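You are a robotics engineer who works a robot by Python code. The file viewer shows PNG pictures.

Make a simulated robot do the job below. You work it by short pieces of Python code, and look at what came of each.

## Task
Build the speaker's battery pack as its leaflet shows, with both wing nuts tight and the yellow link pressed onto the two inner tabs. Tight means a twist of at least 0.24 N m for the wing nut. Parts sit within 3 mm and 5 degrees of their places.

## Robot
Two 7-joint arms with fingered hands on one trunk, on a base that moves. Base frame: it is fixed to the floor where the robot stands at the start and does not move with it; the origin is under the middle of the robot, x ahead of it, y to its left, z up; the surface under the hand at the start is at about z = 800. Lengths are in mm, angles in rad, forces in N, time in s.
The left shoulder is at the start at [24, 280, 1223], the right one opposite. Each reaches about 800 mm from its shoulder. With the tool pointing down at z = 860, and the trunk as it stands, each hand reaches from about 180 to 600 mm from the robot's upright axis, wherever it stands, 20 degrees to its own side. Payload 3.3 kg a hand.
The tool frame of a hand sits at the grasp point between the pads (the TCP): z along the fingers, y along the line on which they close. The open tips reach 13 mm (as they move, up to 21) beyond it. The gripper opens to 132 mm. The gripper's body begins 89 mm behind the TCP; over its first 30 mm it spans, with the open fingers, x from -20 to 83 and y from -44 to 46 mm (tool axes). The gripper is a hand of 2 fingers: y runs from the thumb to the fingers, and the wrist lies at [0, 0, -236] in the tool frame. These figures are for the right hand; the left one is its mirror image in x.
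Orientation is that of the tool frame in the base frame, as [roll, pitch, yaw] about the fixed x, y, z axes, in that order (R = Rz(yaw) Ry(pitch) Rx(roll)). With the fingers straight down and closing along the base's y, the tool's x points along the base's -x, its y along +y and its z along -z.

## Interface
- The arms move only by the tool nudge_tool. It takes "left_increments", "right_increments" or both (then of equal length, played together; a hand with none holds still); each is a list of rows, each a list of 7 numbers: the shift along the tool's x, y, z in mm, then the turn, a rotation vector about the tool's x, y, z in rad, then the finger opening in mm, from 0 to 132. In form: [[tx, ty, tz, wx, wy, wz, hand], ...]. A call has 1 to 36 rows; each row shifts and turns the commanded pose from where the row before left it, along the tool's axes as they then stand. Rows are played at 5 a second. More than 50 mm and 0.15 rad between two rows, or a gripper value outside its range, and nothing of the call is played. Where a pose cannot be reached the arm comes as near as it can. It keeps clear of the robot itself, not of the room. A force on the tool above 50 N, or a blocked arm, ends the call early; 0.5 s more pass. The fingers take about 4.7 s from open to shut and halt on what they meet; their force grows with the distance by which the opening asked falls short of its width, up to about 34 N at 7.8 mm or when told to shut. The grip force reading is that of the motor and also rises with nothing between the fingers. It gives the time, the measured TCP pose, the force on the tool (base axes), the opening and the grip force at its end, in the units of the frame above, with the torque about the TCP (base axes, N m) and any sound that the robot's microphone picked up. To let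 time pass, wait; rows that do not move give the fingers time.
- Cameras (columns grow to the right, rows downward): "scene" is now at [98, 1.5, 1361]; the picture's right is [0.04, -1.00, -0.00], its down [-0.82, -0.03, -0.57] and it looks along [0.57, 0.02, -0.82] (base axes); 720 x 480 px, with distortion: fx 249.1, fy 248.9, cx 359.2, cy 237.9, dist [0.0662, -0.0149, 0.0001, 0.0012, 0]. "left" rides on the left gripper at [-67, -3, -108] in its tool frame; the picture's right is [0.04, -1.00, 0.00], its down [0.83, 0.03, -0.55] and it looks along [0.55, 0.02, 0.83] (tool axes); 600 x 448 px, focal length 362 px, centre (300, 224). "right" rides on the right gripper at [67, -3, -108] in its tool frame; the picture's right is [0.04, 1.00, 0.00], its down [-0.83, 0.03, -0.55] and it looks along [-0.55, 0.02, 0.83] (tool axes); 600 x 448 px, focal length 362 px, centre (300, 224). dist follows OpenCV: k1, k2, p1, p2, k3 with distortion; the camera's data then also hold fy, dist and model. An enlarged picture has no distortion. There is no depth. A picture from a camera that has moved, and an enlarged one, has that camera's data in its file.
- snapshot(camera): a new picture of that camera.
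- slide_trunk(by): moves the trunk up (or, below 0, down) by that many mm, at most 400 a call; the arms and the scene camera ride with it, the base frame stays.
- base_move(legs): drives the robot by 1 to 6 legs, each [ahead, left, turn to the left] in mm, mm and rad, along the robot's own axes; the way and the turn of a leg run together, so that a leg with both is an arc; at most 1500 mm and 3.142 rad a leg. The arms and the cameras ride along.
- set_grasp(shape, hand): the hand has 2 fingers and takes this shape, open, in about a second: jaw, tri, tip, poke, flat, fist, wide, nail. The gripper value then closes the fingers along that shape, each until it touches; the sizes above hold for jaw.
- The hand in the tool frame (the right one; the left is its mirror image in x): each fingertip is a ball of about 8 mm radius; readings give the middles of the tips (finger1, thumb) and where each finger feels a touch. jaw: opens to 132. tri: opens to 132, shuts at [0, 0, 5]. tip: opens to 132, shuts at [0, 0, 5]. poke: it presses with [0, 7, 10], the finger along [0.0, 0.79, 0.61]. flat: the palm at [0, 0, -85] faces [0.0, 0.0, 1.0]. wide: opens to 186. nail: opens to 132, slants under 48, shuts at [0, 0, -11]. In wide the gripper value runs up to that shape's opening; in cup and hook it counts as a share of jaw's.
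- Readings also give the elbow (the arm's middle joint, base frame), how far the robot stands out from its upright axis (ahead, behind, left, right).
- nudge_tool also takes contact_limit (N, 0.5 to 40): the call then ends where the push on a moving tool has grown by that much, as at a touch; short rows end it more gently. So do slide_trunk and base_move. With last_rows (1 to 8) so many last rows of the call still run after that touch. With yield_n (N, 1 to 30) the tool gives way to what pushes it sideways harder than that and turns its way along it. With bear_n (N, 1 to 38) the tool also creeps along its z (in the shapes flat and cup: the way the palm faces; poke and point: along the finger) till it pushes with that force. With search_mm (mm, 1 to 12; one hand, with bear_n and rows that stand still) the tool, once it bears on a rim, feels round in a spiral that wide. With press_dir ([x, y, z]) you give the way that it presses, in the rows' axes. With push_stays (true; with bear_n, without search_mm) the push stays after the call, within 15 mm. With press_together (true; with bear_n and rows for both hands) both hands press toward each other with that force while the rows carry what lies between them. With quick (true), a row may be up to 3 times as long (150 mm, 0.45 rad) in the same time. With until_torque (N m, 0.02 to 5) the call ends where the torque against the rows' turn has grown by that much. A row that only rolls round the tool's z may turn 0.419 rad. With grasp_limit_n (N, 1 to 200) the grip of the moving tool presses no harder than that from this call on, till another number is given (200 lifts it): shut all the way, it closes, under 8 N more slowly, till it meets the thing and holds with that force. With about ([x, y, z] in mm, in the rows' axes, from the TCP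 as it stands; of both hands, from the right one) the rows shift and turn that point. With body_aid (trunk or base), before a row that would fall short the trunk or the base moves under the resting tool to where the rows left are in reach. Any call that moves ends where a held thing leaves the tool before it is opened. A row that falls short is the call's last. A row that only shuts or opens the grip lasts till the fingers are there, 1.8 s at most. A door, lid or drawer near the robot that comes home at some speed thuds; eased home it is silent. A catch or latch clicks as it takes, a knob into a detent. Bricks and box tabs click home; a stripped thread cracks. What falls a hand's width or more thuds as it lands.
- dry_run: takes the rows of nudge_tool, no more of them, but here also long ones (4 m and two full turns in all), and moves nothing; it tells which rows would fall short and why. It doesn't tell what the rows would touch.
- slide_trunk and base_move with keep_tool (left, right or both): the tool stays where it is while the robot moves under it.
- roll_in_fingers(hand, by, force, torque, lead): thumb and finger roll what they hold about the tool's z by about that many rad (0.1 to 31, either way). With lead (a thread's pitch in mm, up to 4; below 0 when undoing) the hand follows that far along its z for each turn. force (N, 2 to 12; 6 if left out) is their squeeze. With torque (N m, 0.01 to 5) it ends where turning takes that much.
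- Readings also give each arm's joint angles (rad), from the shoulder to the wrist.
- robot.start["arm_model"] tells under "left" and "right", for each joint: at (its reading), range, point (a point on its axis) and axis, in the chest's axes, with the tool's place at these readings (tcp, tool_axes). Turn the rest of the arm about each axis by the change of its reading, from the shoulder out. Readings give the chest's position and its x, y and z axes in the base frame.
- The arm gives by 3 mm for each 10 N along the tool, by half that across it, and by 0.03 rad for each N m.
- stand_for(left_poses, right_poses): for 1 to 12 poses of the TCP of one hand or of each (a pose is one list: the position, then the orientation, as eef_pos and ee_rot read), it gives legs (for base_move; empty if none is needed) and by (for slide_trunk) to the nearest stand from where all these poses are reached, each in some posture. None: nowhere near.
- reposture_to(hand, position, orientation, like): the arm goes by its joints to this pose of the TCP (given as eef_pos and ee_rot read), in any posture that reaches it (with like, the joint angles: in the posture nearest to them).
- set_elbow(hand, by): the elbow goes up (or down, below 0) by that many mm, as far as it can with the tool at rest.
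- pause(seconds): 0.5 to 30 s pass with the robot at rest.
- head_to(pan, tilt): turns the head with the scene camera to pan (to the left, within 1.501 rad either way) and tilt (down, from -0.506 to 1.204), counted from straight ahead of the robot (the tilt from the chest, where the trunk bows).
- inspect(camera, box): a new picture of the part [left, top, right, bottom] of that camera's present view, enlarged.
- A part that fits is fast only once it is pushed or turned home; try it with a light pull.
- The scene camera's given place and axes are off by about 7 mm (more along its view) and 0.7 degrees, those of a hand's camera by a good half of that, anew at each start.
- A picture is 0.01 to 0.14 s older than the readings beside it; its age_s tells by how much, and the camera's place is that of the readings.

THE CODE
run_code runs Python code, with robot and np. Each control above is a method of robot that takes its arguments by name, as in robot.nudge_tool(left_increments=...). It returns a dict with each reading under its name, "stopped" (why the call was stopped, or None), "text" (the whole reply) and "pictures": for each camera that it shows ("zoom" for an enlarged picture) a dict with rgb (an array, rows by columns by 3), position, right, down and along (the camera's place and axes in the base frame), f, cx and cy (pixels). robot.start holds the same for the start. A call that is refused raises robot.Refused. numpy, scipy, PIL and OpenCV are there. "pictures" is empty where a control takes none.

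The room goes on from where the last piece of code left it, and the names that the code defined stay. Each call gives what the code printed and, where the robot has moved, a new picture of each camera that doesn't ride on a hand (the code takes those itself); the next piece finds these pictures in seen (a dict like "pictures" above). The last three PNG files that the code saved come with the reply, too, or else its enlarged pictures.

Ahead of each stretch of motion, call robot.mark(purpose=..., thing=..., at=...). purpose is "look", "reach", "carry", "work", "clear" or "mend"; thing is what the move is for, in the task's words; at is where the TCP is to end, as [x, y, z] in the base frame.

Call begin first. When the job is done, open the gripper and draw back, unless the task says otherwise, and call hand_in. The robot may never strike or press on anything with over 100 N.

Request:
begin()

```text
The code runs in /workdir/runs/start0.
t: 0.0
left_eef_pos: [342.5, 53.0, 1074.4]
left_ee_rot: [3.141, -0.001, -3.141]
left_contact_force: [0.0, -0.2, 0.3]
left_ft_torque: [0.0, 0.01, 0.0]
left_gripper_width: 131.6
left_finger_force: 0.1
left_shape: jaw
left_fingertips: [[-0.2, 74.1, 4.6], [0.4, -75.1, 5.3]]
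left_joint angles: [2.155, 0.0, -1.663, 1.599, -1.461, 0.56, -1.538]
left_elbow: [268.3, 250.8, 1376.8]
right_eef_pos: [352.6, -210.6, 1053.3]
right_ee_rot: [-3.141, -0.001, -3.141]
right_contact_force: [0.3, 0.6, -0.1]
right_ft_torque: [0.0, -0.01, 0.0]
right_gripper_width: 132.2
right_finger_force: 0.1
right_shape: jaw
right_fingertips: [[0.4, 74.4, 5.3], [0.0, -74.3, 5.3]]
right_joint angles: [2.15, 0.503, -1.765, 1.965, -1.461, 0.48, 1.443]
right_elbow: [254.4, -395.5, 1361.9]
trunk travel left (down, up): [-504.0, 257.0]
robot x, y, heading: [0.8, -1.3, -0.002]
stands out: [434.0, 280.0, 331.0, 459.0]
chest position: [7.9, -1.0, 1222.3]
chest axes: [[0.9997, 0.0, -0.0225], [0.0, 1.0, 0.0009], [0.0225, -0.0009, 0.9997]]
head pan, tilt: [0.037, 0.956]
at 0 s; pictures: scene
```

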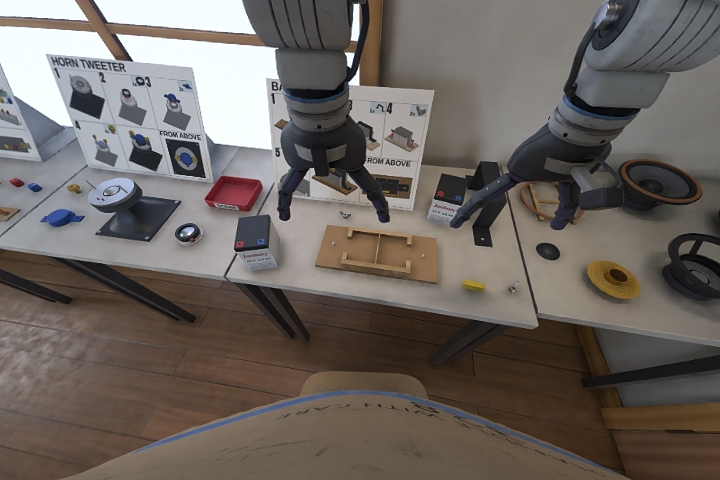

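```python
from PIL import Image
import os
print(os.getcwd())
print(robot.start.keys())
def save(p,name):
    Image.fromarray(np.asarray(p['rgb']).astype(np.uint8)).save(name)
r=robot.inspect(camera='scene',box=[255,70,445,220]); save(r['pictures']['zoom'],'a.png'); print(r['text'])
r=robot.snapshot(camera='left'); print(r['text']); L0=r['pictures']['left']; save(L0,'b.png')
r=robot.snapshot(camera='right'); R0=r['pictures']['right']; save(R0,'c.png')
print({k:v for k,v in L0.items() if k!='rgb'})
print({k:v for k,v in robot.start['pictures']['scene'].items() if k!='rgb'})
print(robot.start['arm_model'])
```

```text
/workdir/runs/start0
dict_keys(['stopped', 'text', 't', 'left_eef_pos', 'left_ee_rot', 'left_contact_force', 'left_ft_torque', 'left_gripper_width', 'left_finger_force', 'left_shape', 'left_fingertips', 'left_joint angles', 'left_elbow', 'right_eef_pos', 'right_ee_rot', 'right_contact_force', 'right_ft_torque', 'right_gripper_width', 'right_finger_force', 'right_shape', 'right_fingertips', 'right_joint angles', 'right_elbow', 'trunk travel left (down, up)', 'robot x, y, heading', 'stands out', 'chest position', 'chest axes', 'head pan, tilt', 'pictures', 'arm_model'])
3.30 times; it has an f, cx and cy of its own
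taken
{'position': array([ 409.1,   49. , 1183.7]), 'right': array([-4.070e-02, -9.992e-01,  2.000e-04]), 'down': array([-0.8314,  0.034 ,  0.5546]), 'along': array([-0.5542,  0.0224, -0.8321]), 'f': 362.0, 'cx': 300.0, 'cy': 224.0, 'age_s': 0.018}
{'position': array([  98. ,    1.5, 1361. ]), 'right': array([ 0.0362, -0.9993, -0.001 ]), 'down': array([-0.8191, -0.0291, -0.5729]), 'along': array([ 0.5725,  0.0216, -0.8196]), 'f': 249.1, 'cx': 359.2, 'cy': 237.9, 'fy': 248.9, 'dist': array([ 0.0662, -0.0149,  0.0001,  0.0012,  0.    ]), 'model': 'radial', 'age_s': 0.043}
{'left': {'at': [2.15496, 0.0007, -1.66278, 1.59942, -1.46119, 0.55955, -1.53798], 'range': [[-1.15192, 2.96706], [-0.40143, 2.56563], [-2.56563, 2.56563], [0.03491, 2.51327], [-1.46608, 1.46608], [-2.00713, 2.00713], [-3.00197, 3.00197]], 'point': [[15.4, 215.3, 0.7], [15.4, 281.3, 0.6], [88.1, 281.4, 49.1], [259.2, 253.5, 160.0], [288.3, 55.6, 157.7], [327.3, 54.3, 98.7], [328.7, 54.2, 43.7]], 'axis': [[0.0, -1.0, 0.0009], [-0.5546, 0.0008, 0.8321], [-0.8321, -0.0012, -0.5546], [0.5522, 0.0911, -0.8287], [-0.8332, 0.0272, -0.5523], [0.0328, 0.9995, -0.0002], [-0.0254, 0.001, 0.9997]], 'slides': [False, False, False, False, False, False, False], 'tcp': [333.3, 54.0, -137.6], 'tool_axes': [[-0.9997, -0.0001, -0.0254], [-0.0001, 1.0, -0.001], [0.0254, -0.001, -0.9997]]}, 'right': {'at': [2.14955, 0.50196, -1.76435, 1.96559, -1.46014, 0.47927, 1.44269], 'range': [[-1.15192, 2.96706], [-0.40143, 2.56563], [-2.56563, 2.56563], [0.03491, 2.51327], [-1.46608, 1.46608], [-2.00713, 2.00713], [-3.00197, 3.00197]], 'point': [[15.4, -213.1, 1.1], [15.4, -279.1, 1.1], [79.4, -321.1, 43.3], [242.7, -394.8, 144.5], [303.0, -204.1, 139.4], [336.9, -208.3, 77.4], [338.3, -208.4, 22.5]], 'axis': [[0.0, -1.0, 0.0009], [0.5501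, -0.0008, -0.8351], [0.7321, -0.4807, 0.4827], [-0.4626, 0.1693, 0.8703], [0.8681, -0.1128, 0.4834], [0.1279, 0.9918, 0.0019], [0.0252, -0.0014, -0.9997]], 'slides': [False, False, False, False, False, False, False], 'tcp': [342.9, -208.7, -158.8], 'tool_axes': [[-0.9997, 0.0001, -0.0252], [0.0002, 1.0, -0.0014], [0.0252, -0.0014, -0.9997]]}}
at 0 s; pictures: a.png, b.png, c.png
```

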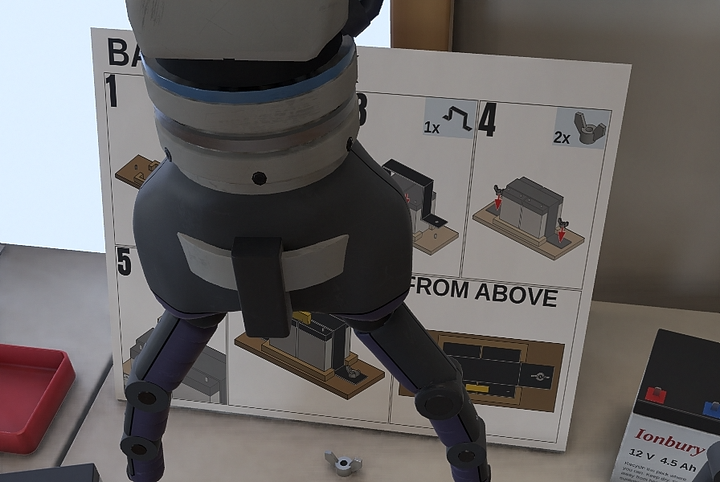

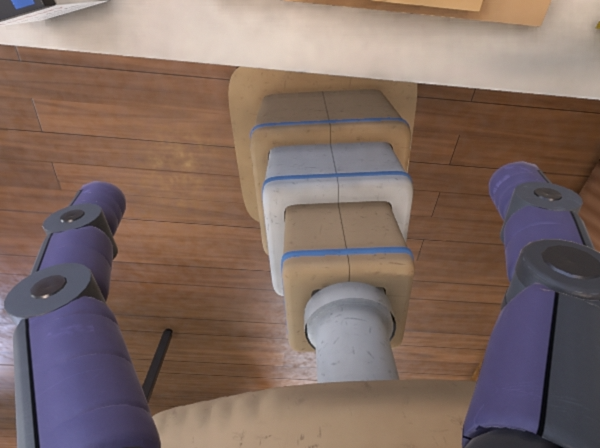

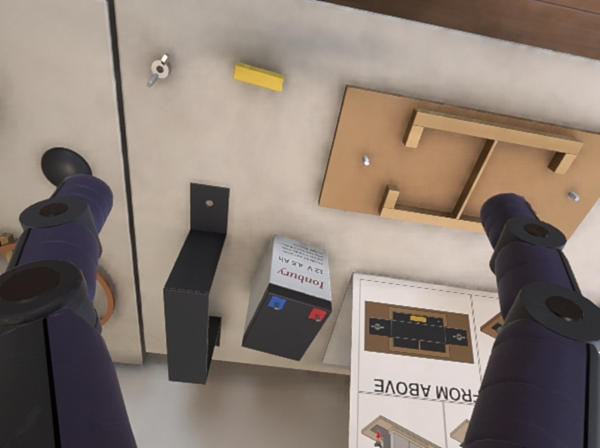

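```python
def zoom(cam,box,name=None,rot=False):
    r=robot.inspect(camera=cam,box=box); p=r['pictures']['zoom']
    if name:
        im=Image.fromarray(np.asarray(p['rgb']).astype(np.uint8))
        if rot: im=im.rotate(180)
        im.save(name)
    return p
z1=zoom('right',[350,280,490,385],'a.png',True)
z2=zoom('scene',[305,200,455,300],'b.png')
z3=zoom('scene',[410,150,560,250],'c.png')
print({k:v for k,v in z2.items() if k!='rgb'}, z2['rgb'].shape)
```

```text
{'position': array([  98. ,    1.5, 1361. ]), 'right': array([ 0.0362, -0.9993, -0.001 ]), 'down': array([-0.8191, -0.0291, -0.5729]), 'along': array([ 0.5725,  0.0216, -0.8196]), 'f': 1204.8, 'cx': 261.4, 'cy': 182.8, 'age_s': 0.043} (482, 720, 3)
at 0 s; pictures: a.png, b.png, c.png
```

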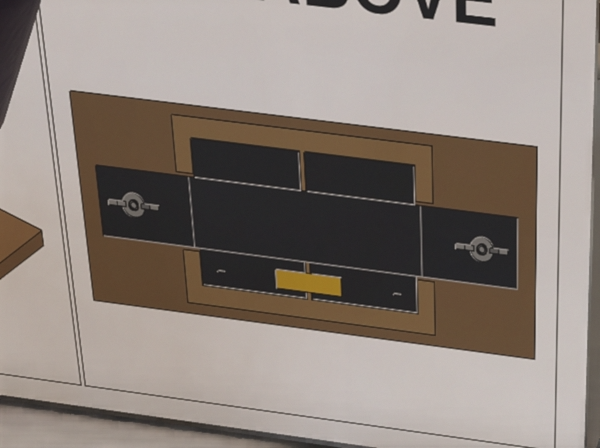

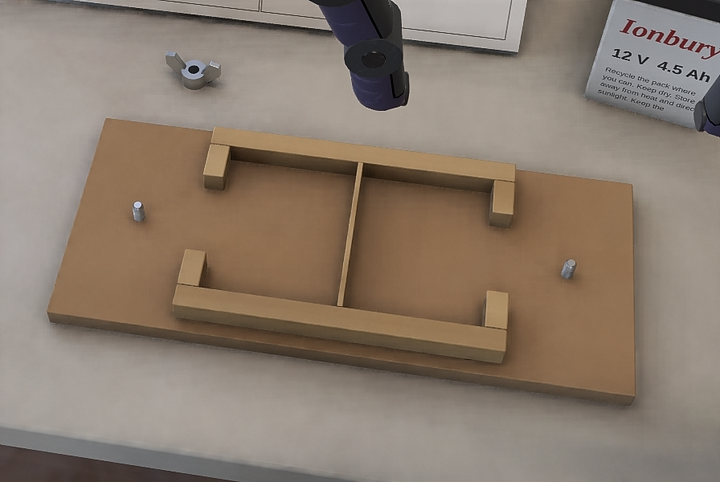

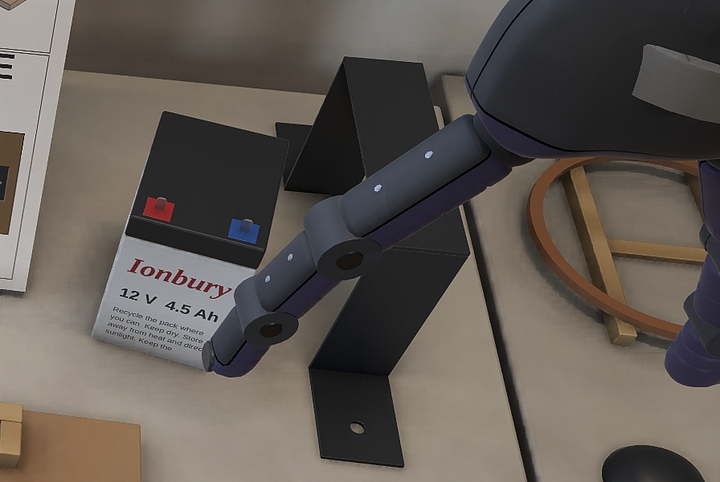

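```python
z4=zoom('scene',[200,195,320,275],'a.png')
z5=zoom('scene',[430,240,550,320],'b.png')
z6=zoom('right',[130,20,310,140],'c.png',True)
```

```text
at 0 s; pictures: a.png, b.png, c.png
```

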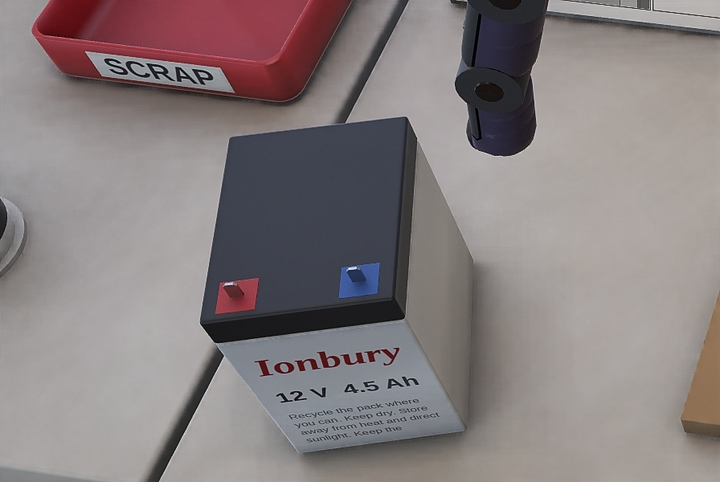

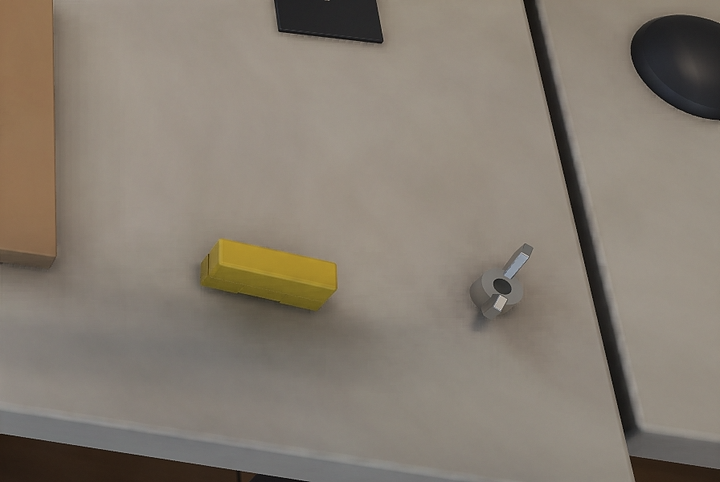

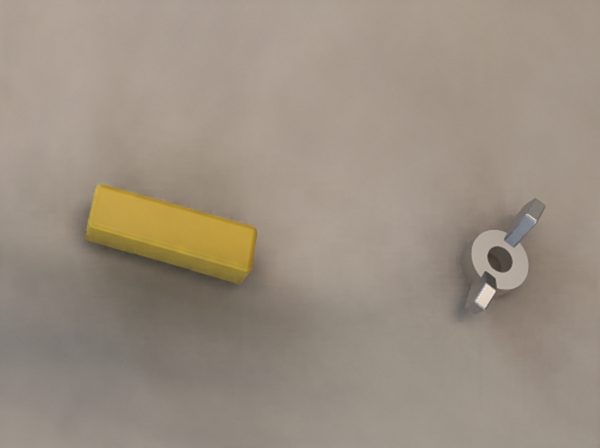

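```python
import cv2
from scipy.spatial.transform import Rotation as Rot
np.set_printoptions(precision=3,suppress=True,linewidth=160)
def ray(p,u,v):
    if 'dist' in p:
        K=np.array([[p['f'],0,p['cx']],[0,p['fy'],p['cy']],[0,0,1]])
        x,y=cv2.undistortPoints(np.array([[[u,v]]],float),K,np.array(p['dist']))[0,0]
    else:
        x=(u-p['cx'])/p['f']; y=(v-p['cy'])/p['f']
    d=x*np.array(p['right'])+y*np.array(p['down'])+np.array(p['along'])
    return np.array(p['position'],float), d/np.linalg.norm(d)
def onz(p,u,v,z):
    o,d=ray(p,u,v); return o+d*(z-o[2])/d[2]
def tri(*obs):
    A=np.zeros((3,3));b=np.zeros(3);rs=[]
    for p,u,v in obs:
        o,d=ray(p,u,v); M=np.eye(3)-np.outer(d,d); A+=M;b+=M@o; rs.append((o,M))
    X=np.linalg.solve(A,b)
    return X,[round(float(np.linalg.norm(M@(X-o))),2) for o,M in rs]
z7=zoom('right',[305,65,600,285],'a.png')
z8=zoom('right',[110,170,380,390],'b.png')
z9=zoom('scene',[345,95,445,162],'c.png')
print({k:v for k,v in z7.items() if k!='rgb'}, z7['rgb'].shape,z8['rgb'].shape)
```

```text
{'position': array([ 284.9, -212.1, 1162.3]), 'right': array([-0.041,  0.999,  0.001]), 'down': array([0.833, 0.034, 0.552]), 'along': array([ 0.551,  0.024, -0.834]), 'f': 736.3, 'cx': -10.2, 'cy': 323.7, 'age_s': 0.035} (448, 600, 3) (448, 600, 3)
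at 0 s; pictures: a.png, b.png, c.png
```

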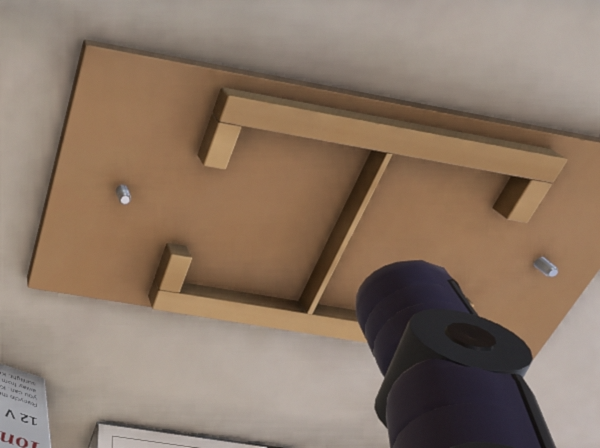

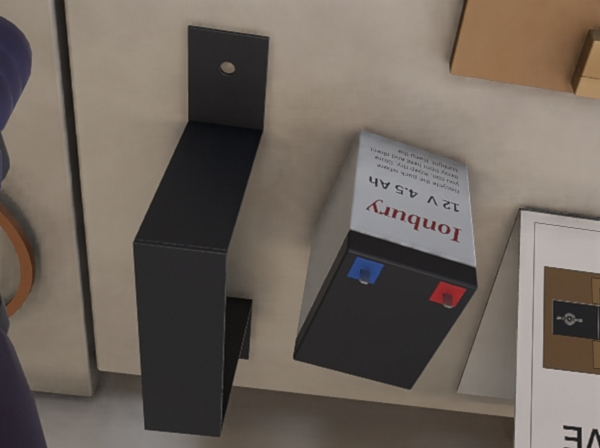

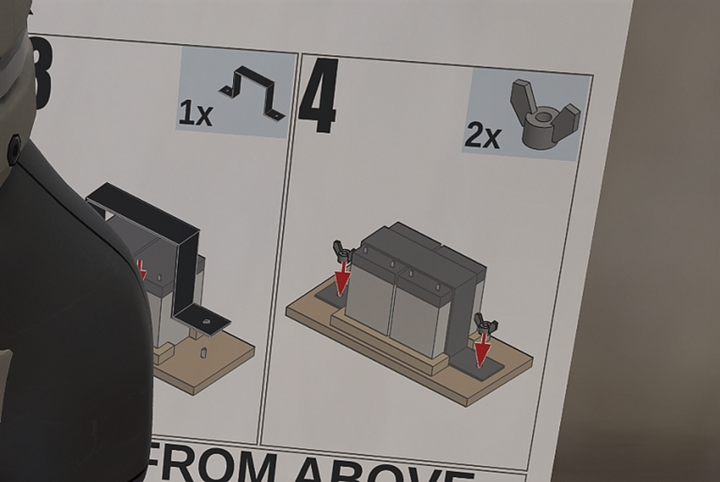

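```python
P={}
P['studR']=tri((z2,571,262),(z7,125,200))
P['studL']=tri((z2,138,204),(z7,553,272))
P['bNR']=tri((z2,635,396),(z7,85,41))
P['bFR']=tri((z2,633,184),(z7,28,287))
P['fNR']=tri((z2,505,350),(z7,227,95))
P['fNL']=tri((z2,172,305),(z7,568,158))
P['fFR']=tri((z2,515,164),(z7,153,308))
P['batNR']=tri((z3,264,250),(z8,346,247))
P['batNL']=tri((z3,129,216),(z8,478,286))
P['batFL']=tri((z3,164,111),(z8,410,389))
P['batFR']=tri((z3,289,140),(z8,294,358))
P['strHole']=tri((z3,357,428),(z8,228,67))
P['strNL']=tri((z3,321,456),(z8,269,37))
P['strNR']=tri((z3,404,465),(z8,189,27))
P['strTopNR']=tri((z3,470,252),(z8,134,242))
P['strTopFR']=tri((z3,420,64),(z8,145,429))
P['strTopFL']=tri((z3,345,57),(z8,220,436))
P['nut2']=tri((z5,502,287),(z6,599-499,447-259))
P['linkFL']=tri((z5,220,240),(z6,599-99,447-185))
P['linkFR']=tri((z5,335,264),(z6,599-256,447-228))
for k,v in P.items(): print(k,v)
for k,(u,v) in dict(NL=(48,312),FL=(106,118),NR=(635,396),FR=(633,184)).items(): print(k,onz(z2,u,v,812))
print('nut1',onz(z2,194,69,812))
for k,(u,v) in dict(NL=(201,321),FL=(230,137),NR=(394,299),FR=(407,117)).items(): print(k,onz(z4,u,v,901))
print(onz(z4,302,452,800),onz(z4,465,430,800))
```

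```text
studR (array([ 423.488, -142.68 ,  837.591]), [2.9, 2.9])
studL (array([454.214,  80.701, 834.606]), [3.74, 3.74])
bNR (array([ 355.718, -168.263,  824.844]), [2.47, 2.47])
bFR (array([ 478.706, -184.215,  829.062]), [2.38, 2.38])
fNR (array([ 372.607, -105.115,  837.   ]), [2.88, 2.88])
fNL (array([393.82 ,  58.227, 835.884]), [4.14, 4.14])
fFR (array([ 482.513, -119.546,  839.25 ]), [2.47, 2.47])
batNR (array([ 527.373, -232.455,  911.83 ]), [0.51, 0.51])
batNL (array([ 551.102, -168.688,  910.455]), [1.18, 1.18])
batFL (array([ 630.803, -198.397,  911.818]), [0.96, 0.96])
batFR (array([ 604.362, -259.704,  915.275]), [0.01, 0.01])
strHole (array([ 482.254, -301.046,  825.688]), [1.89, 1.89])
strNL (array([ 464.981, -278.876,  823.192]), [1.84, 1.84])
strNR (array([ 457.96 , -318.237,  827.987]), [2.29, 2.29])
strTopNR (array([ 512.68 , -322.462,  928.608]), [0.12, 0.12])
strTopFR (array([ 669.529, -346.442,  915.499]), [0.2, 0.2])
strTopFL (array([ 671.815, -304.314,  917.299]), [0.24, 0.24])
nut2 (array([ 349.054, -333.603,  824.843]), [3.48, 3.48])
linkFL (array([ 360.634, -227.743,  834.741]), [3.28, 3.28])
linkFR (array([ 351.792, -268.33 ,  835.029]), [3.23, 3.23])
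NL [396.071 123.334 812.   ]
FL [523.946 107.351 812.   ]
NR [ 359.47  -173.353  812.   ]
FR [ 487.997 -190.301  812.   ]
nut1 [562.661  59.061 812.   ]
NL [381.925 283.58  901.   ]
FL [467.661 299.792 901.   ]
NR [393.887 215.979 901.   ]
FR [480.381 232.317 901.   ]
[381.631 282.549 800.   ] [394.361 216.809 800.   ]
at 0 s; pictures: none, as the robot has not moved
```

```python
S0=robot.start
zf1=zoom('scene',[265,140,400,230],'a.png')
zf2=zoom('scene',[440,120,620,240],'b.png')
zf3=zoom('scene',[320,195,380,235],'c.png')
print(S0['left_eef_pos'],S0['left_ee_rot'],type(S0['left_eef_pos']))
```

```text
[342.5, 53.0, 1074.4] [3.141, -0.001, -3.141] <class 'list'>
at 0 s; pictures: a.png, b.png, c.png
```

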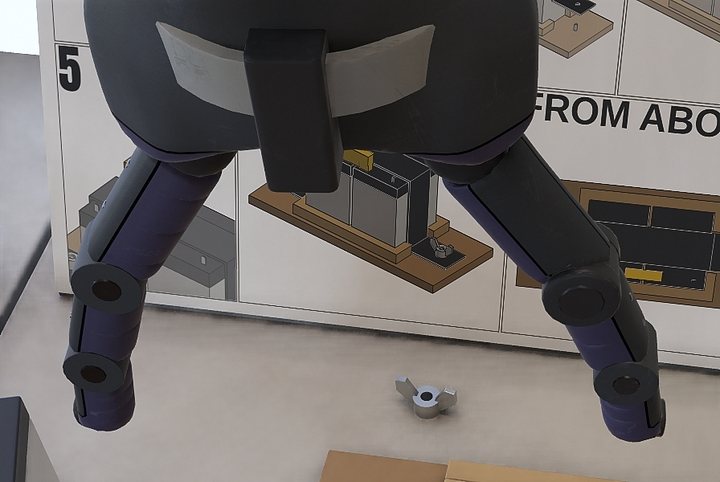

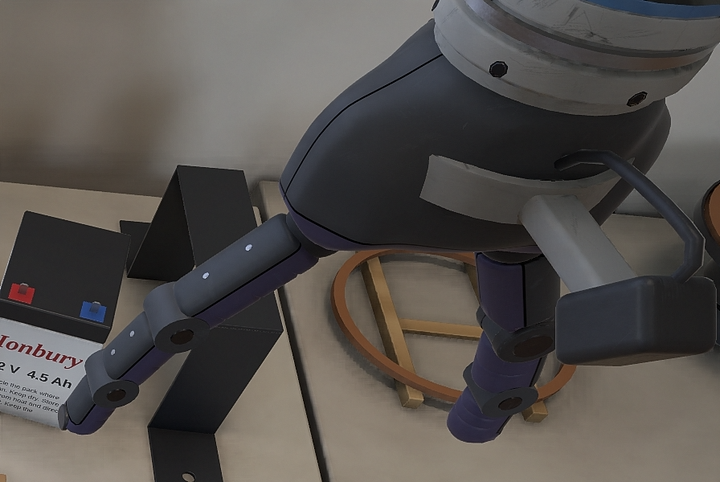

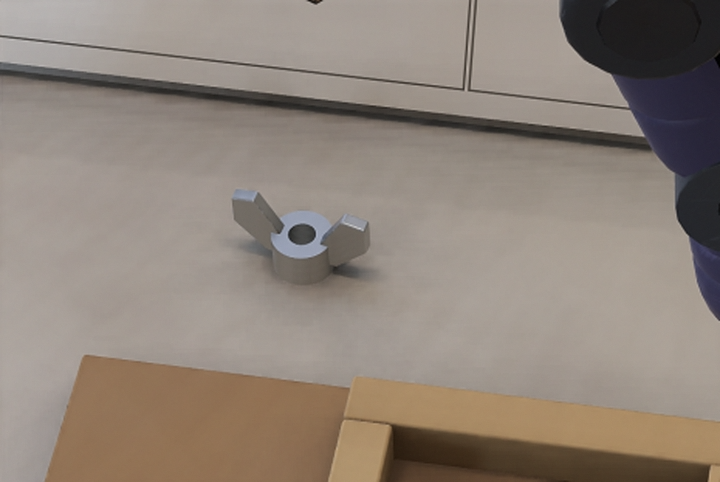

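```python
from scipy.spatial.transform import Slerp
from scipy.interpolate import PchipInterpolator
ST=dict(robot.start)
def upd(r):
    for k,v in r.items():
        if k not in('pictures','text'): ST[k]=v
    return r
def pose(h):
    return np.array(ST[h+'_eef_pos'],float), Rot.from_euler('xyz',ST[h+'_ee_rot'])
def Rdown(yaw_deg):
    return Rot.from_euler('z',np.radians(yaw_deg))*Rot.from_matrix(np.diag([-1.,1,-1]))
def yaw_of(R):
    y=R.as_matrix()[:,1]; return np.degrees(np.arctan2(-y[0],y[1]))
def show(h,r=None):
    p,R=pose(h)
    print(h,'t',ST['t'],'pos',p,'yaw %.2f'%yaw_of(R),'z',R.as_matrix()[:,2],'F',ST[h+'_contact_force'],'T',ST[h+'_ft_torque'],'w',ST[h+'_gripper_width'],'gf',ST[h+'_finger_force'],'tips',ST[h+'_fingertips'],'stop',ST.get('stopped'))
def rows_from(p0,R0,poses):
    rows=[];p=p0;R=R0
    for (q,Q,g) in poses:
        rows.append([*map(float,R.inv().apply(q-p)),*map(float,(R.inv()*Q).as_rotvec()),float(g)]); p=q;R=Q
    return rows
def plan(h,pts,R1,g,g0=None,step=32,astep=0.11,n=None,rspan=(0,1),gspan=(0,1),blend=25):
    p0,R0=pose(h)
    pts=[p0]+[np.array(q,float) for q in pts]
    # polyline with rounded corners
    dense=[pts[0]]
    for i in range(1,len(pts)-1):
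        a,b,c=pts[i-1],pts[i],pts[i+1]
        d1=min(blend,np.linalg.norm(b-a)/2);d2=min(blend,np.linalg.norm(c-b)/2)
        A=b+(a-b)/np.linalg.norm(a-b)*d1;C=b+(c-b)/np.linalg.norm(c-b)*d2
        for t in np.linspace(0,1,12): dense.append((1-t)**2*A+2*t*(1-t)*b+t*t*C)
    dense.append(pts[-1]);dense=np.array(dense)
    s=np.r_[0,np.cumsum(np.linalg.norm(np.diff(dense,axis=0),axis=1))]
    rv=(R0.inv()*R1).as_rotvec();ang=np.linalg.norm(rv)/(rspan[1]-rspan[0])
    if n is None:
        m=max(s[-1]/step,ang/astep)
        n=int(np.ceil(m))+(2 if m>0.4 else 1)
    w=np.array([min(1,(i+1)/3,(n-i)/3) for i in range(n)]);u=np.cumsum(w)/w.sum()
    if g0 is None: g0=g
    out=[]
    for t in u:
        q=np.array([np.interp(t*s[-1],s,dense[:,k]) for k in range(3)])
        tr=np.clip((t-rspan[0])/(rspan[1]-rspan[0]),0,1);tg=np.clip((t-gspan[0])/(gspan[1]-gspan[0]),0,1)
        out.append((q,R0*Rot.from_rotvec(rv*tr),g0+(g-g0)*tg))
    return rows_from(p0,R0,out)
def go(h,rows,**kw):
    r=upd(robot.nudge_tool(**{h+'_increments':rows},**kw)); show(h); return r
def dry(h,rows):
    print(robot.dry_run(**{h+'_increments':rows})['text'])
rows=plan('left',[[440,245,1020]],Rdown(8),132)
dry('left',rows)
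robot.mark(purpose='reach',thing='left battery',at=[440,245,1020])
r=go('left',rows); print(r['text'])
zl=zoom('scene',[260,72,445,215],'a.png')
L1=robot.snapshot(camera='left')['pictures']['left']; save(L1,'b.png')
```

```text
every row is in reach
left fingertips at the last pose, as now bent (base frame): [[429.0, 318.0, 1017.0], [449.0, 171.0, 1017.0]]
left t 2.5 pos [ 443.1  246.3 1020. ] yaw 7.88 z [-0.003 -0.001 -1.   ] F [0.5, -0.1, 0.2] T [0.0, 0.02, 0.02] w 131.6 gf 0.0 tips [[-0.2, 74.1, 4.6], [0.4, -75.1, 5.3]] stop None
t: 2.5
left_eef_pos: [443.1, 246.3, 1020.0]
left_ee_rot: [3.142, -0.003, -3.004]
left_contact_force: [0.5, -0.1, 0.2]
left_ft_torque: [0.0, 0.02, 0.02]
left_gripper_width: 131.6
left_finger_force: 0.0
left_shape: jaw
left_fingertips: [[-0.2, 74.1, 4.6], [0.4, -75.1, 5.3]]
left_joint angles: [2.19, 0.37, -2.22, 1.55, -1.173, 0.562, -1.892]
left_elbow: [264.2, 363.5, 1370.1]
right_eef_pos: [352.6, -210.2, 1053.8]
right_ee_rot: [-3.141, -0.001, -3.141]
right_contact_force: [0.9, 0.7, -0.3]
right_ft_torque: [-0.01, 0.02, 0.0]
right_gripper_width: 132.2
right_finger_force: 0.1
right_shape: jaw
right_fingertips: [[0.4, 74.4, 5.3], [0.0, -74.3, 5.3]]
right_joint angles: [2.149, 0.503, -1.765, 1.967, -1.459, 0.48, 1.443]
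right_elbow: [254.4, -395.5, 1361.9]
left joints allow a turn about the tool's z of: [1.222, -4.887]
trunk travel left (down, up): [-504.0, 257.0]
robot x, y, heading: [0.8, -1.3, -0.002]
stands out: [534.0, 280.0, 439.0, 458.0]
chest position: [8.2, -0.5, 1223.5]
chest axes: [[0.9997, 0.0, -0.0227], [0.0, 1.0, 0.0001], [0.0227, -0.0001, 0.9997]]
head pan, tilt: [0.037, 0.956]
at 2 s; pictures: scene, a.png, b.png
```

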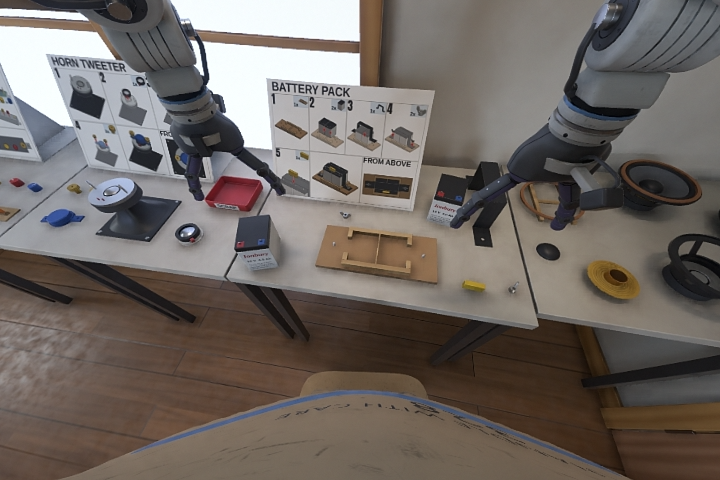

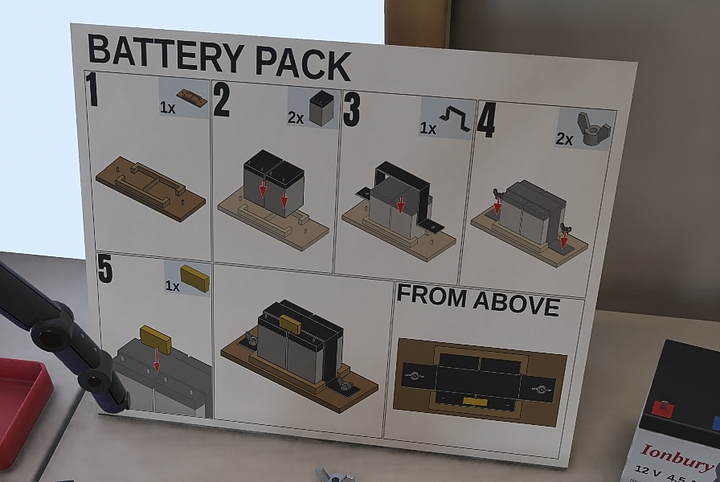

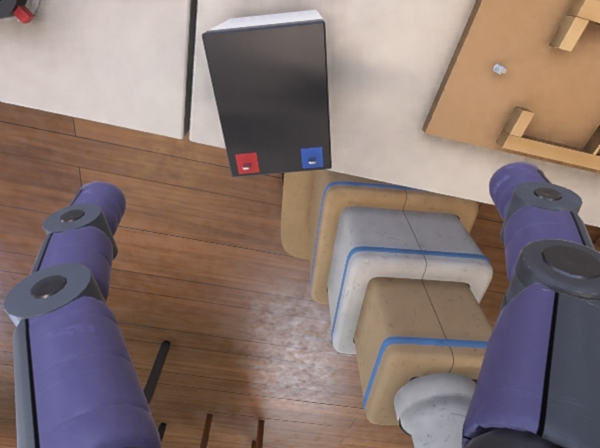

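```python
zoom('scene',[305,95,385,155],'a.png')
zoom('scene',[272,145,362,205],'b.png')
zoom('scene',[358,165,418,205],'c.png')
```

```text
at 2 s; pictures: a.png, b.png, c.png
```

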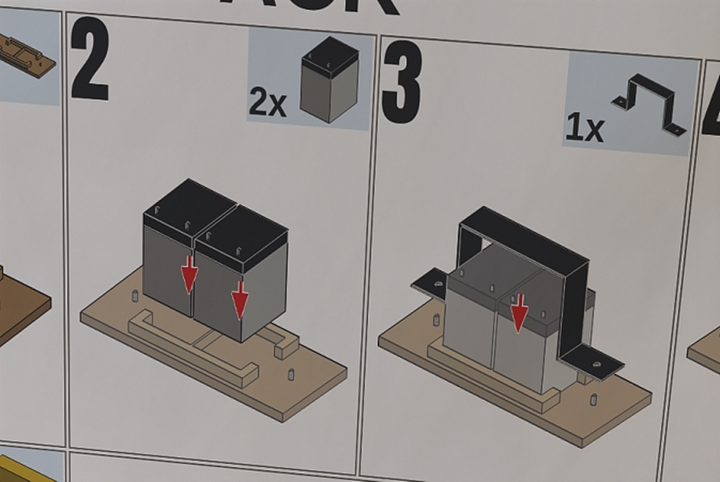

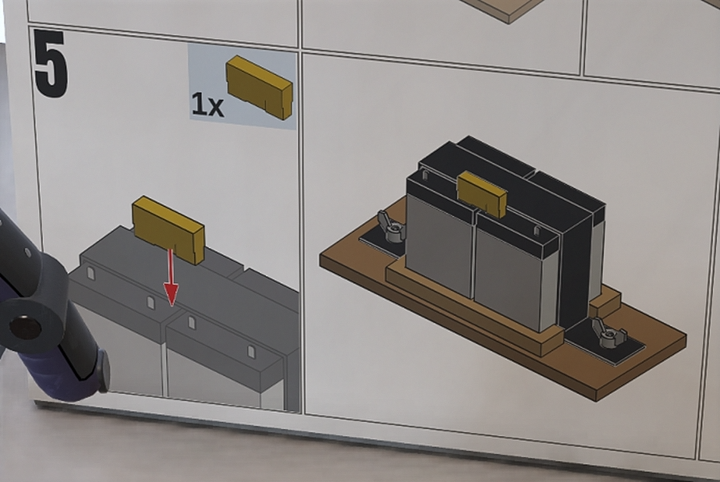

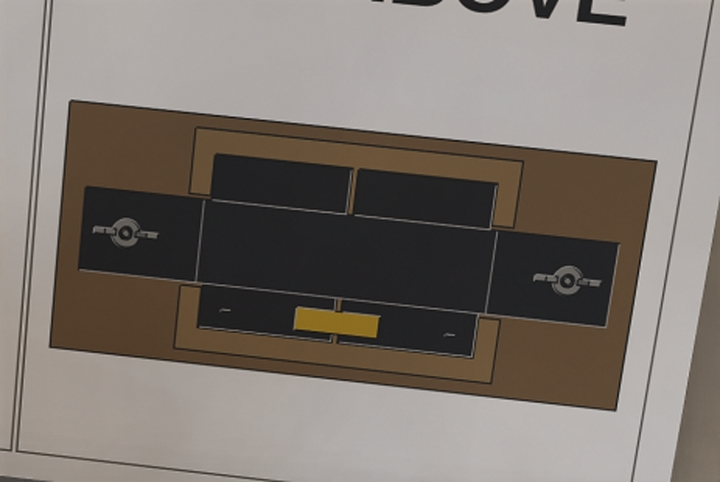

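```python
l1a=zoom('left',[150,0,390,180],'a.png')
l1b=zoom('left',[380,0,600,180],'b.png')
s1a=zoom('scene',[215,208,315,275],'c.png')
```

```text
at 2 s; pictures: a.png, b.png, c.png
```

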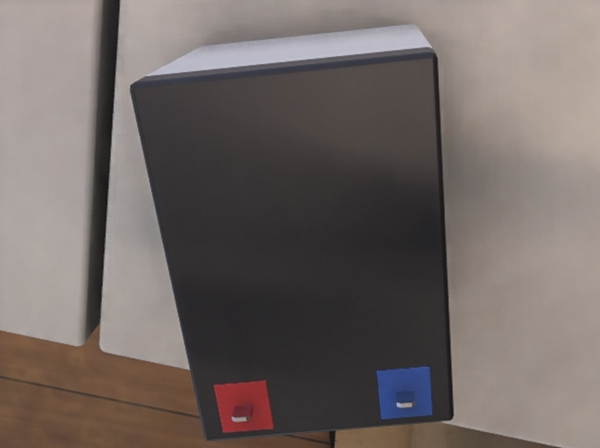

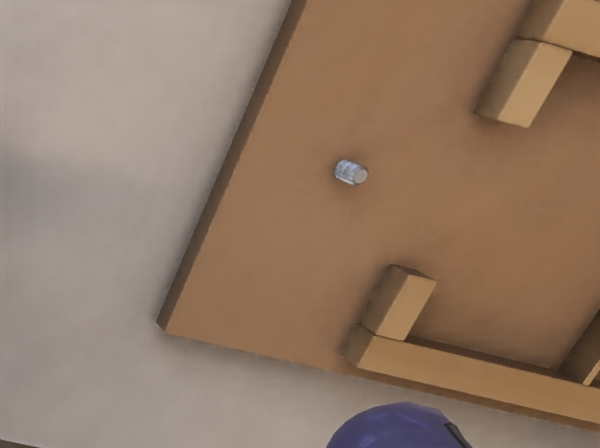

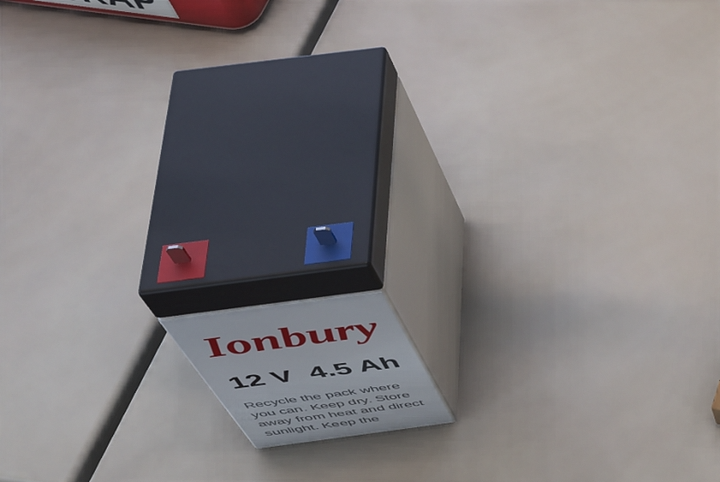

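```python
from scipy.optimize import least_squares
PAR={};PRI={}
def par(n,v,s): PAR[n]=float(v);PRI[n]=(float(v),s)
for c,(sp,sa) in dict(scene=(5,0.010),left=(3,0.006),right=(3,0.006)).items():
    for i in range(3): par(f'{c}_t{i}',0,sp*(1.5 if i==2 else 1)); par(f'{c}_r{i}',0,sa)
par('zt',800,15)
for n,v,s in [('Tx',442,30),('Ty',-33,30),('Ta',-0.13,.2),('bx',64,10),('by',150,10),('bt',12,4),('fx',58,5),('fy',86,5),('fw',12,3),('fh',15,4),('gx',22,5),('dv',1.5,1),('sy',116,8),('sh',15,5),
  ('BL',45,3),('BW',35,3),('BH',101,5),('tx',-35,5),('ty',22,5),('ts',7,2),
  ('Ax',431,30),('Ay',258,30),('Aa',0.187,.2),('Bx',585,30),('By',-218,30),('Ba',-0.33,.2),
  ('Sx',595,30),('Sy',-325,30),('Sa',1.43,.2),('sw',21,4),('sl',75,6),('se',136,8),('sH',103,6)]: par(n,v,s)
def cam_of(pic,c,p):
    Rm=np.array([pic['right'],pic['down'],pic['along']]).T
    U,_,Vt=np.linalg.svd(Rm);Rm=U@Vt
    t=np.array([p[f'{c}_t{i}'] for i in range(3)]);r=np.array([p[f'{c}_r{i}'] for i in range(3)])
    return np.array(pic['position'])+Rm@t, Rm@cv2.Rodrigues(r)[0]
def proj(pic,c,X,p=None):
    p=p or PAR
    o,Rm=cam_of(pic,c,p);Y=(np.atleast_2d(X)-o)@Rm
    return np.c_[pic['cx']+pic['f']*Y[:,0]/Y[:,2],pic['cy']+pic.get('fy',pic['f'])*Y[:,1]/Y[:,2]]
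def cpic(pic,c):
    o,Rm=cam_of(pic,c,PAR);q=dict(pic);q.update(position=o,right=Rm[:,0],down=Rm[:,1],along=Rm[:,2]);return q
def W(o,p,x,y,z):
    a=p[o+'a'];c,s=np.cos(a),np.sin(a)
    return np.array([p[o+'x']+c*x-s*y,p[o+'y']+s*x+c*y,p['zt']+z+p.get(o+'z',0)])
def E(o,expr):
    code=compile('('+expr+')','e','eval')
    return lambda p: W(o,p,*eval(code,{},p))
OBS=[]  # (pic,cam,fn,uv,sigma,label)
def ob(pic,c,o,expr,u,v,s=2.0): OBS.append((pic,c,E(o,expr),np.array([u,v],float),s,o+':'+expr))
EDG=[]  # (pic,cam,fa,fb,uvs,sigma,label)
EXTRA=[]
def resid(p,detail=False):
    out=[];cache={}
    def pr(pic,c,X):
        k=id(pic)
        if k not in cache: cache[k]=cam_of(pic,c,p)
        o,Rm=cache[k];Y=(X-o)@Rm
        return np.array([pic['cx']+pic['f']*Y[0]/Y[2],pic['cy']+pic['f']*Y[1]/Y[2]])
    for pic,c,fn,uv,s,l in OBS:
        e=pr(pic,c,fn(p))-uv;out+=list(e/s)
        if detail and np.abs(e).max()>detail: print(c,l,uv,e)
    for pic,c,fa,fb,uvs,s,l in EDG:
        a=pr(pic,c,fa(p));b=pr(pic,c,fb(p));d=(b-a)/np.linalg.norm(b-a);e=(uvs-a)@np.array([-d[1],d[0]]);out+=list(e/s)
        if detail and np.abs(e).max()>detail: print(c,l,e)
    for f in EXTRA: out+=list(np.atleast_1d(f(p)))
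    out+=[(p[k]-PRI[k][0])/PRI[k][1] for k in PRI]
    return np.array(out)
def solve(detail=3,keys=None,pr=True):
    keys=keys or list(PAR);sc=np.array([PRI[k][1] for k in keys]);x0=np.array([PAR[k] for k in keys])
    f=lambda x: resid({**PAR,**dict(zip(keys,x0+x*sc))})
    s=least_squares(f,np.zeros(len(keys)),loss='soft_l1',f_scale=1.5,max_nfev=30)
    PAR.update(dict(zip(keys,map(float,x0+s.x*sc))))
    C=np.linalg.inv(s.jac.T@s.jac);sd=np.sqrt(np.diag(C))*sc
    if pr: print('; '.join(f'{k}={PAR[k]:.4g}±{d:.2g}' for k,d in zip(keys,sd)))
    resid(PAR,detail)
for pic,c,lst in [
 (z2,'scene',[('0,-sy,bt+sh',571,262),('0,sy,bt+sh',138,204),('-bx,-by,bt',635,396),('bx,-by,bt',633,184),('-bx,by,bt',47,312),('bx,by,bt',106,118),
   ('-fx,-fy,bt+fh',506,350),('-fx,fy,bt+fh',172,305),('fx,-fy,bt+fh',515,164),('fx,fy,bt+fh',213,127),('fx-fw,0,bt+fh',361,162),('-fx+fw,0,bt+fh',340,306)]),
 (z7,'right',[('0,-sy,bt+sh',125,200),('0,sy,bt+sh',553,272),('-bx,-by,bt',85,41),('bx,-by,bt',28,287),('-fx,-fy,bt+fh',227,95),('-fx,fy,bt+fh',568,158),('fx,-fy,bt+fh',153,308),('-fx+fw,0,bt+fh',389,153),('fx-fw,0,bt+fh',310,313)]),
 (l1b,'left',[('0,sy,bt+sh',361,175),('-bx,by,bt',165,332),('-fx,fy,bt+fh',358,368),('-gx,fy-fw,bt+fh',436,281),('gx,fy-fw,bt+fh',528,127),('-fx+fw,0,bt+fh',589,383),('fx-fw,fy-fw,bt+fh',573,51)])]:
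    for e,u,v in lst: ob(pic,c,'T',e,u,v)
for pic,c,lst in [
 (l1a,'left',[('BL,BW,BH',129,86),('BL,-BW,BH',437,50),('-BL,-BW,BH',454,420),('-BL,BW,BH',206,441),('tx+ts,ty+ts,BH',214,385),('tx+ts,ty-ts,BH',266,380),('tx-ts,ty-ts,BH',273,429),('tx-ts,ty+ts,BH',223,433),('tx+ts,-ty+ts,BH',377,371),('tx+ts,-ty-ts,BH',430,366),('tx-ts,-ty-ts,BH',432,415),('tx-ts,-ty+ts,BH',382,419),('BL,BW,0',201,46),('BL,-BW,0',415,24)]),
 (s1a,'scene',[('BL,BW,BH',174,71),('BL,-BW,BH',386,46),('-BL,-BW,BH',371,265),('-BL,BW,BH',138,292),('tx+ts,ty+ts,BH',162,245),('tx+ts,ty-ts,BH',209,240),('tx-ts,ty-ts,BH',205,277),('tx-ts,ty+ts,BH',156,283),('tx+ts,-ty+ts,BH',307,228),('tx+ts,-ty-ts,BH',353,222),('tx-ts,-ty-ts,BH',351,259),('tx-ts,-ty+ts,BH',304,264),('-BL,BW,0',257,448),('-BL,-BW,0',455,422)])]:
    for e,u,v in lst: ob(pic,c,'A',e,u,v)
for pic,c,lst in [
 (z3,'scene',[('-BL,-BW,BH',264,250),('-BL,BW,BH',129,216),('BL,BW,BH',164,111),('BL,-BW,BH',289,140),('-BL,BW,0',92,337)]),
 (z8,'right',[('-BL,-BW,BH',346,247),('-BL,BW,BH',478,286),('BL,BW,BH',410,389),('BL,-BW,BH',294,358),('-BL,-BW,0',362,129),('-BL,BW,0',467,164)])]:
    for e,u,v in lst: ob(pic,c,'B',e,u,v)
# strap: local y along length (+y toward robot with a=1.43), local x toward base +y
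for pic,c,lst in [
 (z3,'scene',[('0,sy,2',357,428),('sw,se,2',321,456),('-sw,se,2',404,465),('-sw,sl,sH',470,252),('-sw,-sl,sH',420,64),('sw,-sl,sH',345,57),('sw,-se,2',276,123),('sw,sl,2',309,367),('-sw,sl,2',388,376)]),
 (z8,'right',[('0,sy,2',228,67),('sw,se,2',269,37),('-sw,se,2',189,27),('-sw,sl,sH',134,242),('-sw,-sl,sH',145,429),('sw,-sl,sH',220,436),('sw,sl,sH',227,251),('sw,sl,2',263,129),('-sw,sl,2',188,121)])]:
    for e,u,v in lst: ob(pic,c,'S',e,u,v)
solve(2.5)
```

```text
scene_t0=-0.9959±2.9; scene_r0=0.008069±0.0037; scene_t1=0.2084±3; scene_r1=-0.004017±0.0037; scene_t2=4.16±4.1; scene_r2=0.00919±0.0039; left_t0=-1.403±2.8; left_r0=-0.001399±0.0038; left_t1=3.091±3.2; left_r1=-0.0001207±0.0037; left_t2=-0.2269±2.9; left_r2=0.007949±0.0049; right_t0=-1.821±2.8; right_r0=0.0004895±0.0042; right_t1=0.681±2.5; right_r1=-0.003126±0.004; right_t2=4.113±3.3; right_r2=-0.005071±0.0041; zt=799.7±4.1; Tx=448.2±2.8; Ty=-28.36±2.3; Ta=-0.1313±0.005; bx=64.99±0.71; by=149.9±1.3; bt=10.88±1.3; fx=57.24±0.59; fy=84.35±0.77; fw=11.67±0.44; fh=14.59±0.93; gx=24.3±0.46; dv=1.5±1; sy=115.1±1; sh=13.18±1.1; BL=44.69±0.45; BW=34.58±0.33; BH=100.5±1.1; tx=-35.31±0.43; ty=22.09±0.24; ts=7.078±0.13; Ax=440.1±3; Ay=263±2.9; Aa=0.1793±0.0056; Bx=593.5±3.6; By=-217.4±3.2; Ba=-0.3474±0.0085; Sx=614.3±3.9; Sy=-322.9±3.9; Sa=1.453±0.0058; sw=21.7±0.34; sl=75.17±0.87; se=137.3±1.4; sH=104±1.2
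right T:-bx,-by,bt [85. 41.] [0.787 2.684]
left T:-fx,fy,bt+fh [358. 368.] [-0.983 -2.816]
left T:-gx,fy-fw,bt+fh [436. 281.] [3.256 0.607]
left T:-fx+fw,0,bt+fh [589. 383.] [-2.835  0.362]
scene A:-BL,-BW,BH [371. 265.] [-2.654 -1.854]
at 2 s; pictures: none, as the robot has not moved
```

```python
t1=zoom('scene',[310,205,430,285],'a.png')
t2=zoom('right',[390,95,524,225],'b.png')
t3=zoom('left',[480,90,600,180],'c.png')
print(t1['f'],t2['f'],t3['f'])
```

```text
1501.2 1247.6 1802.1
at 2 s; pictures: a.png, b.png, c.png
```

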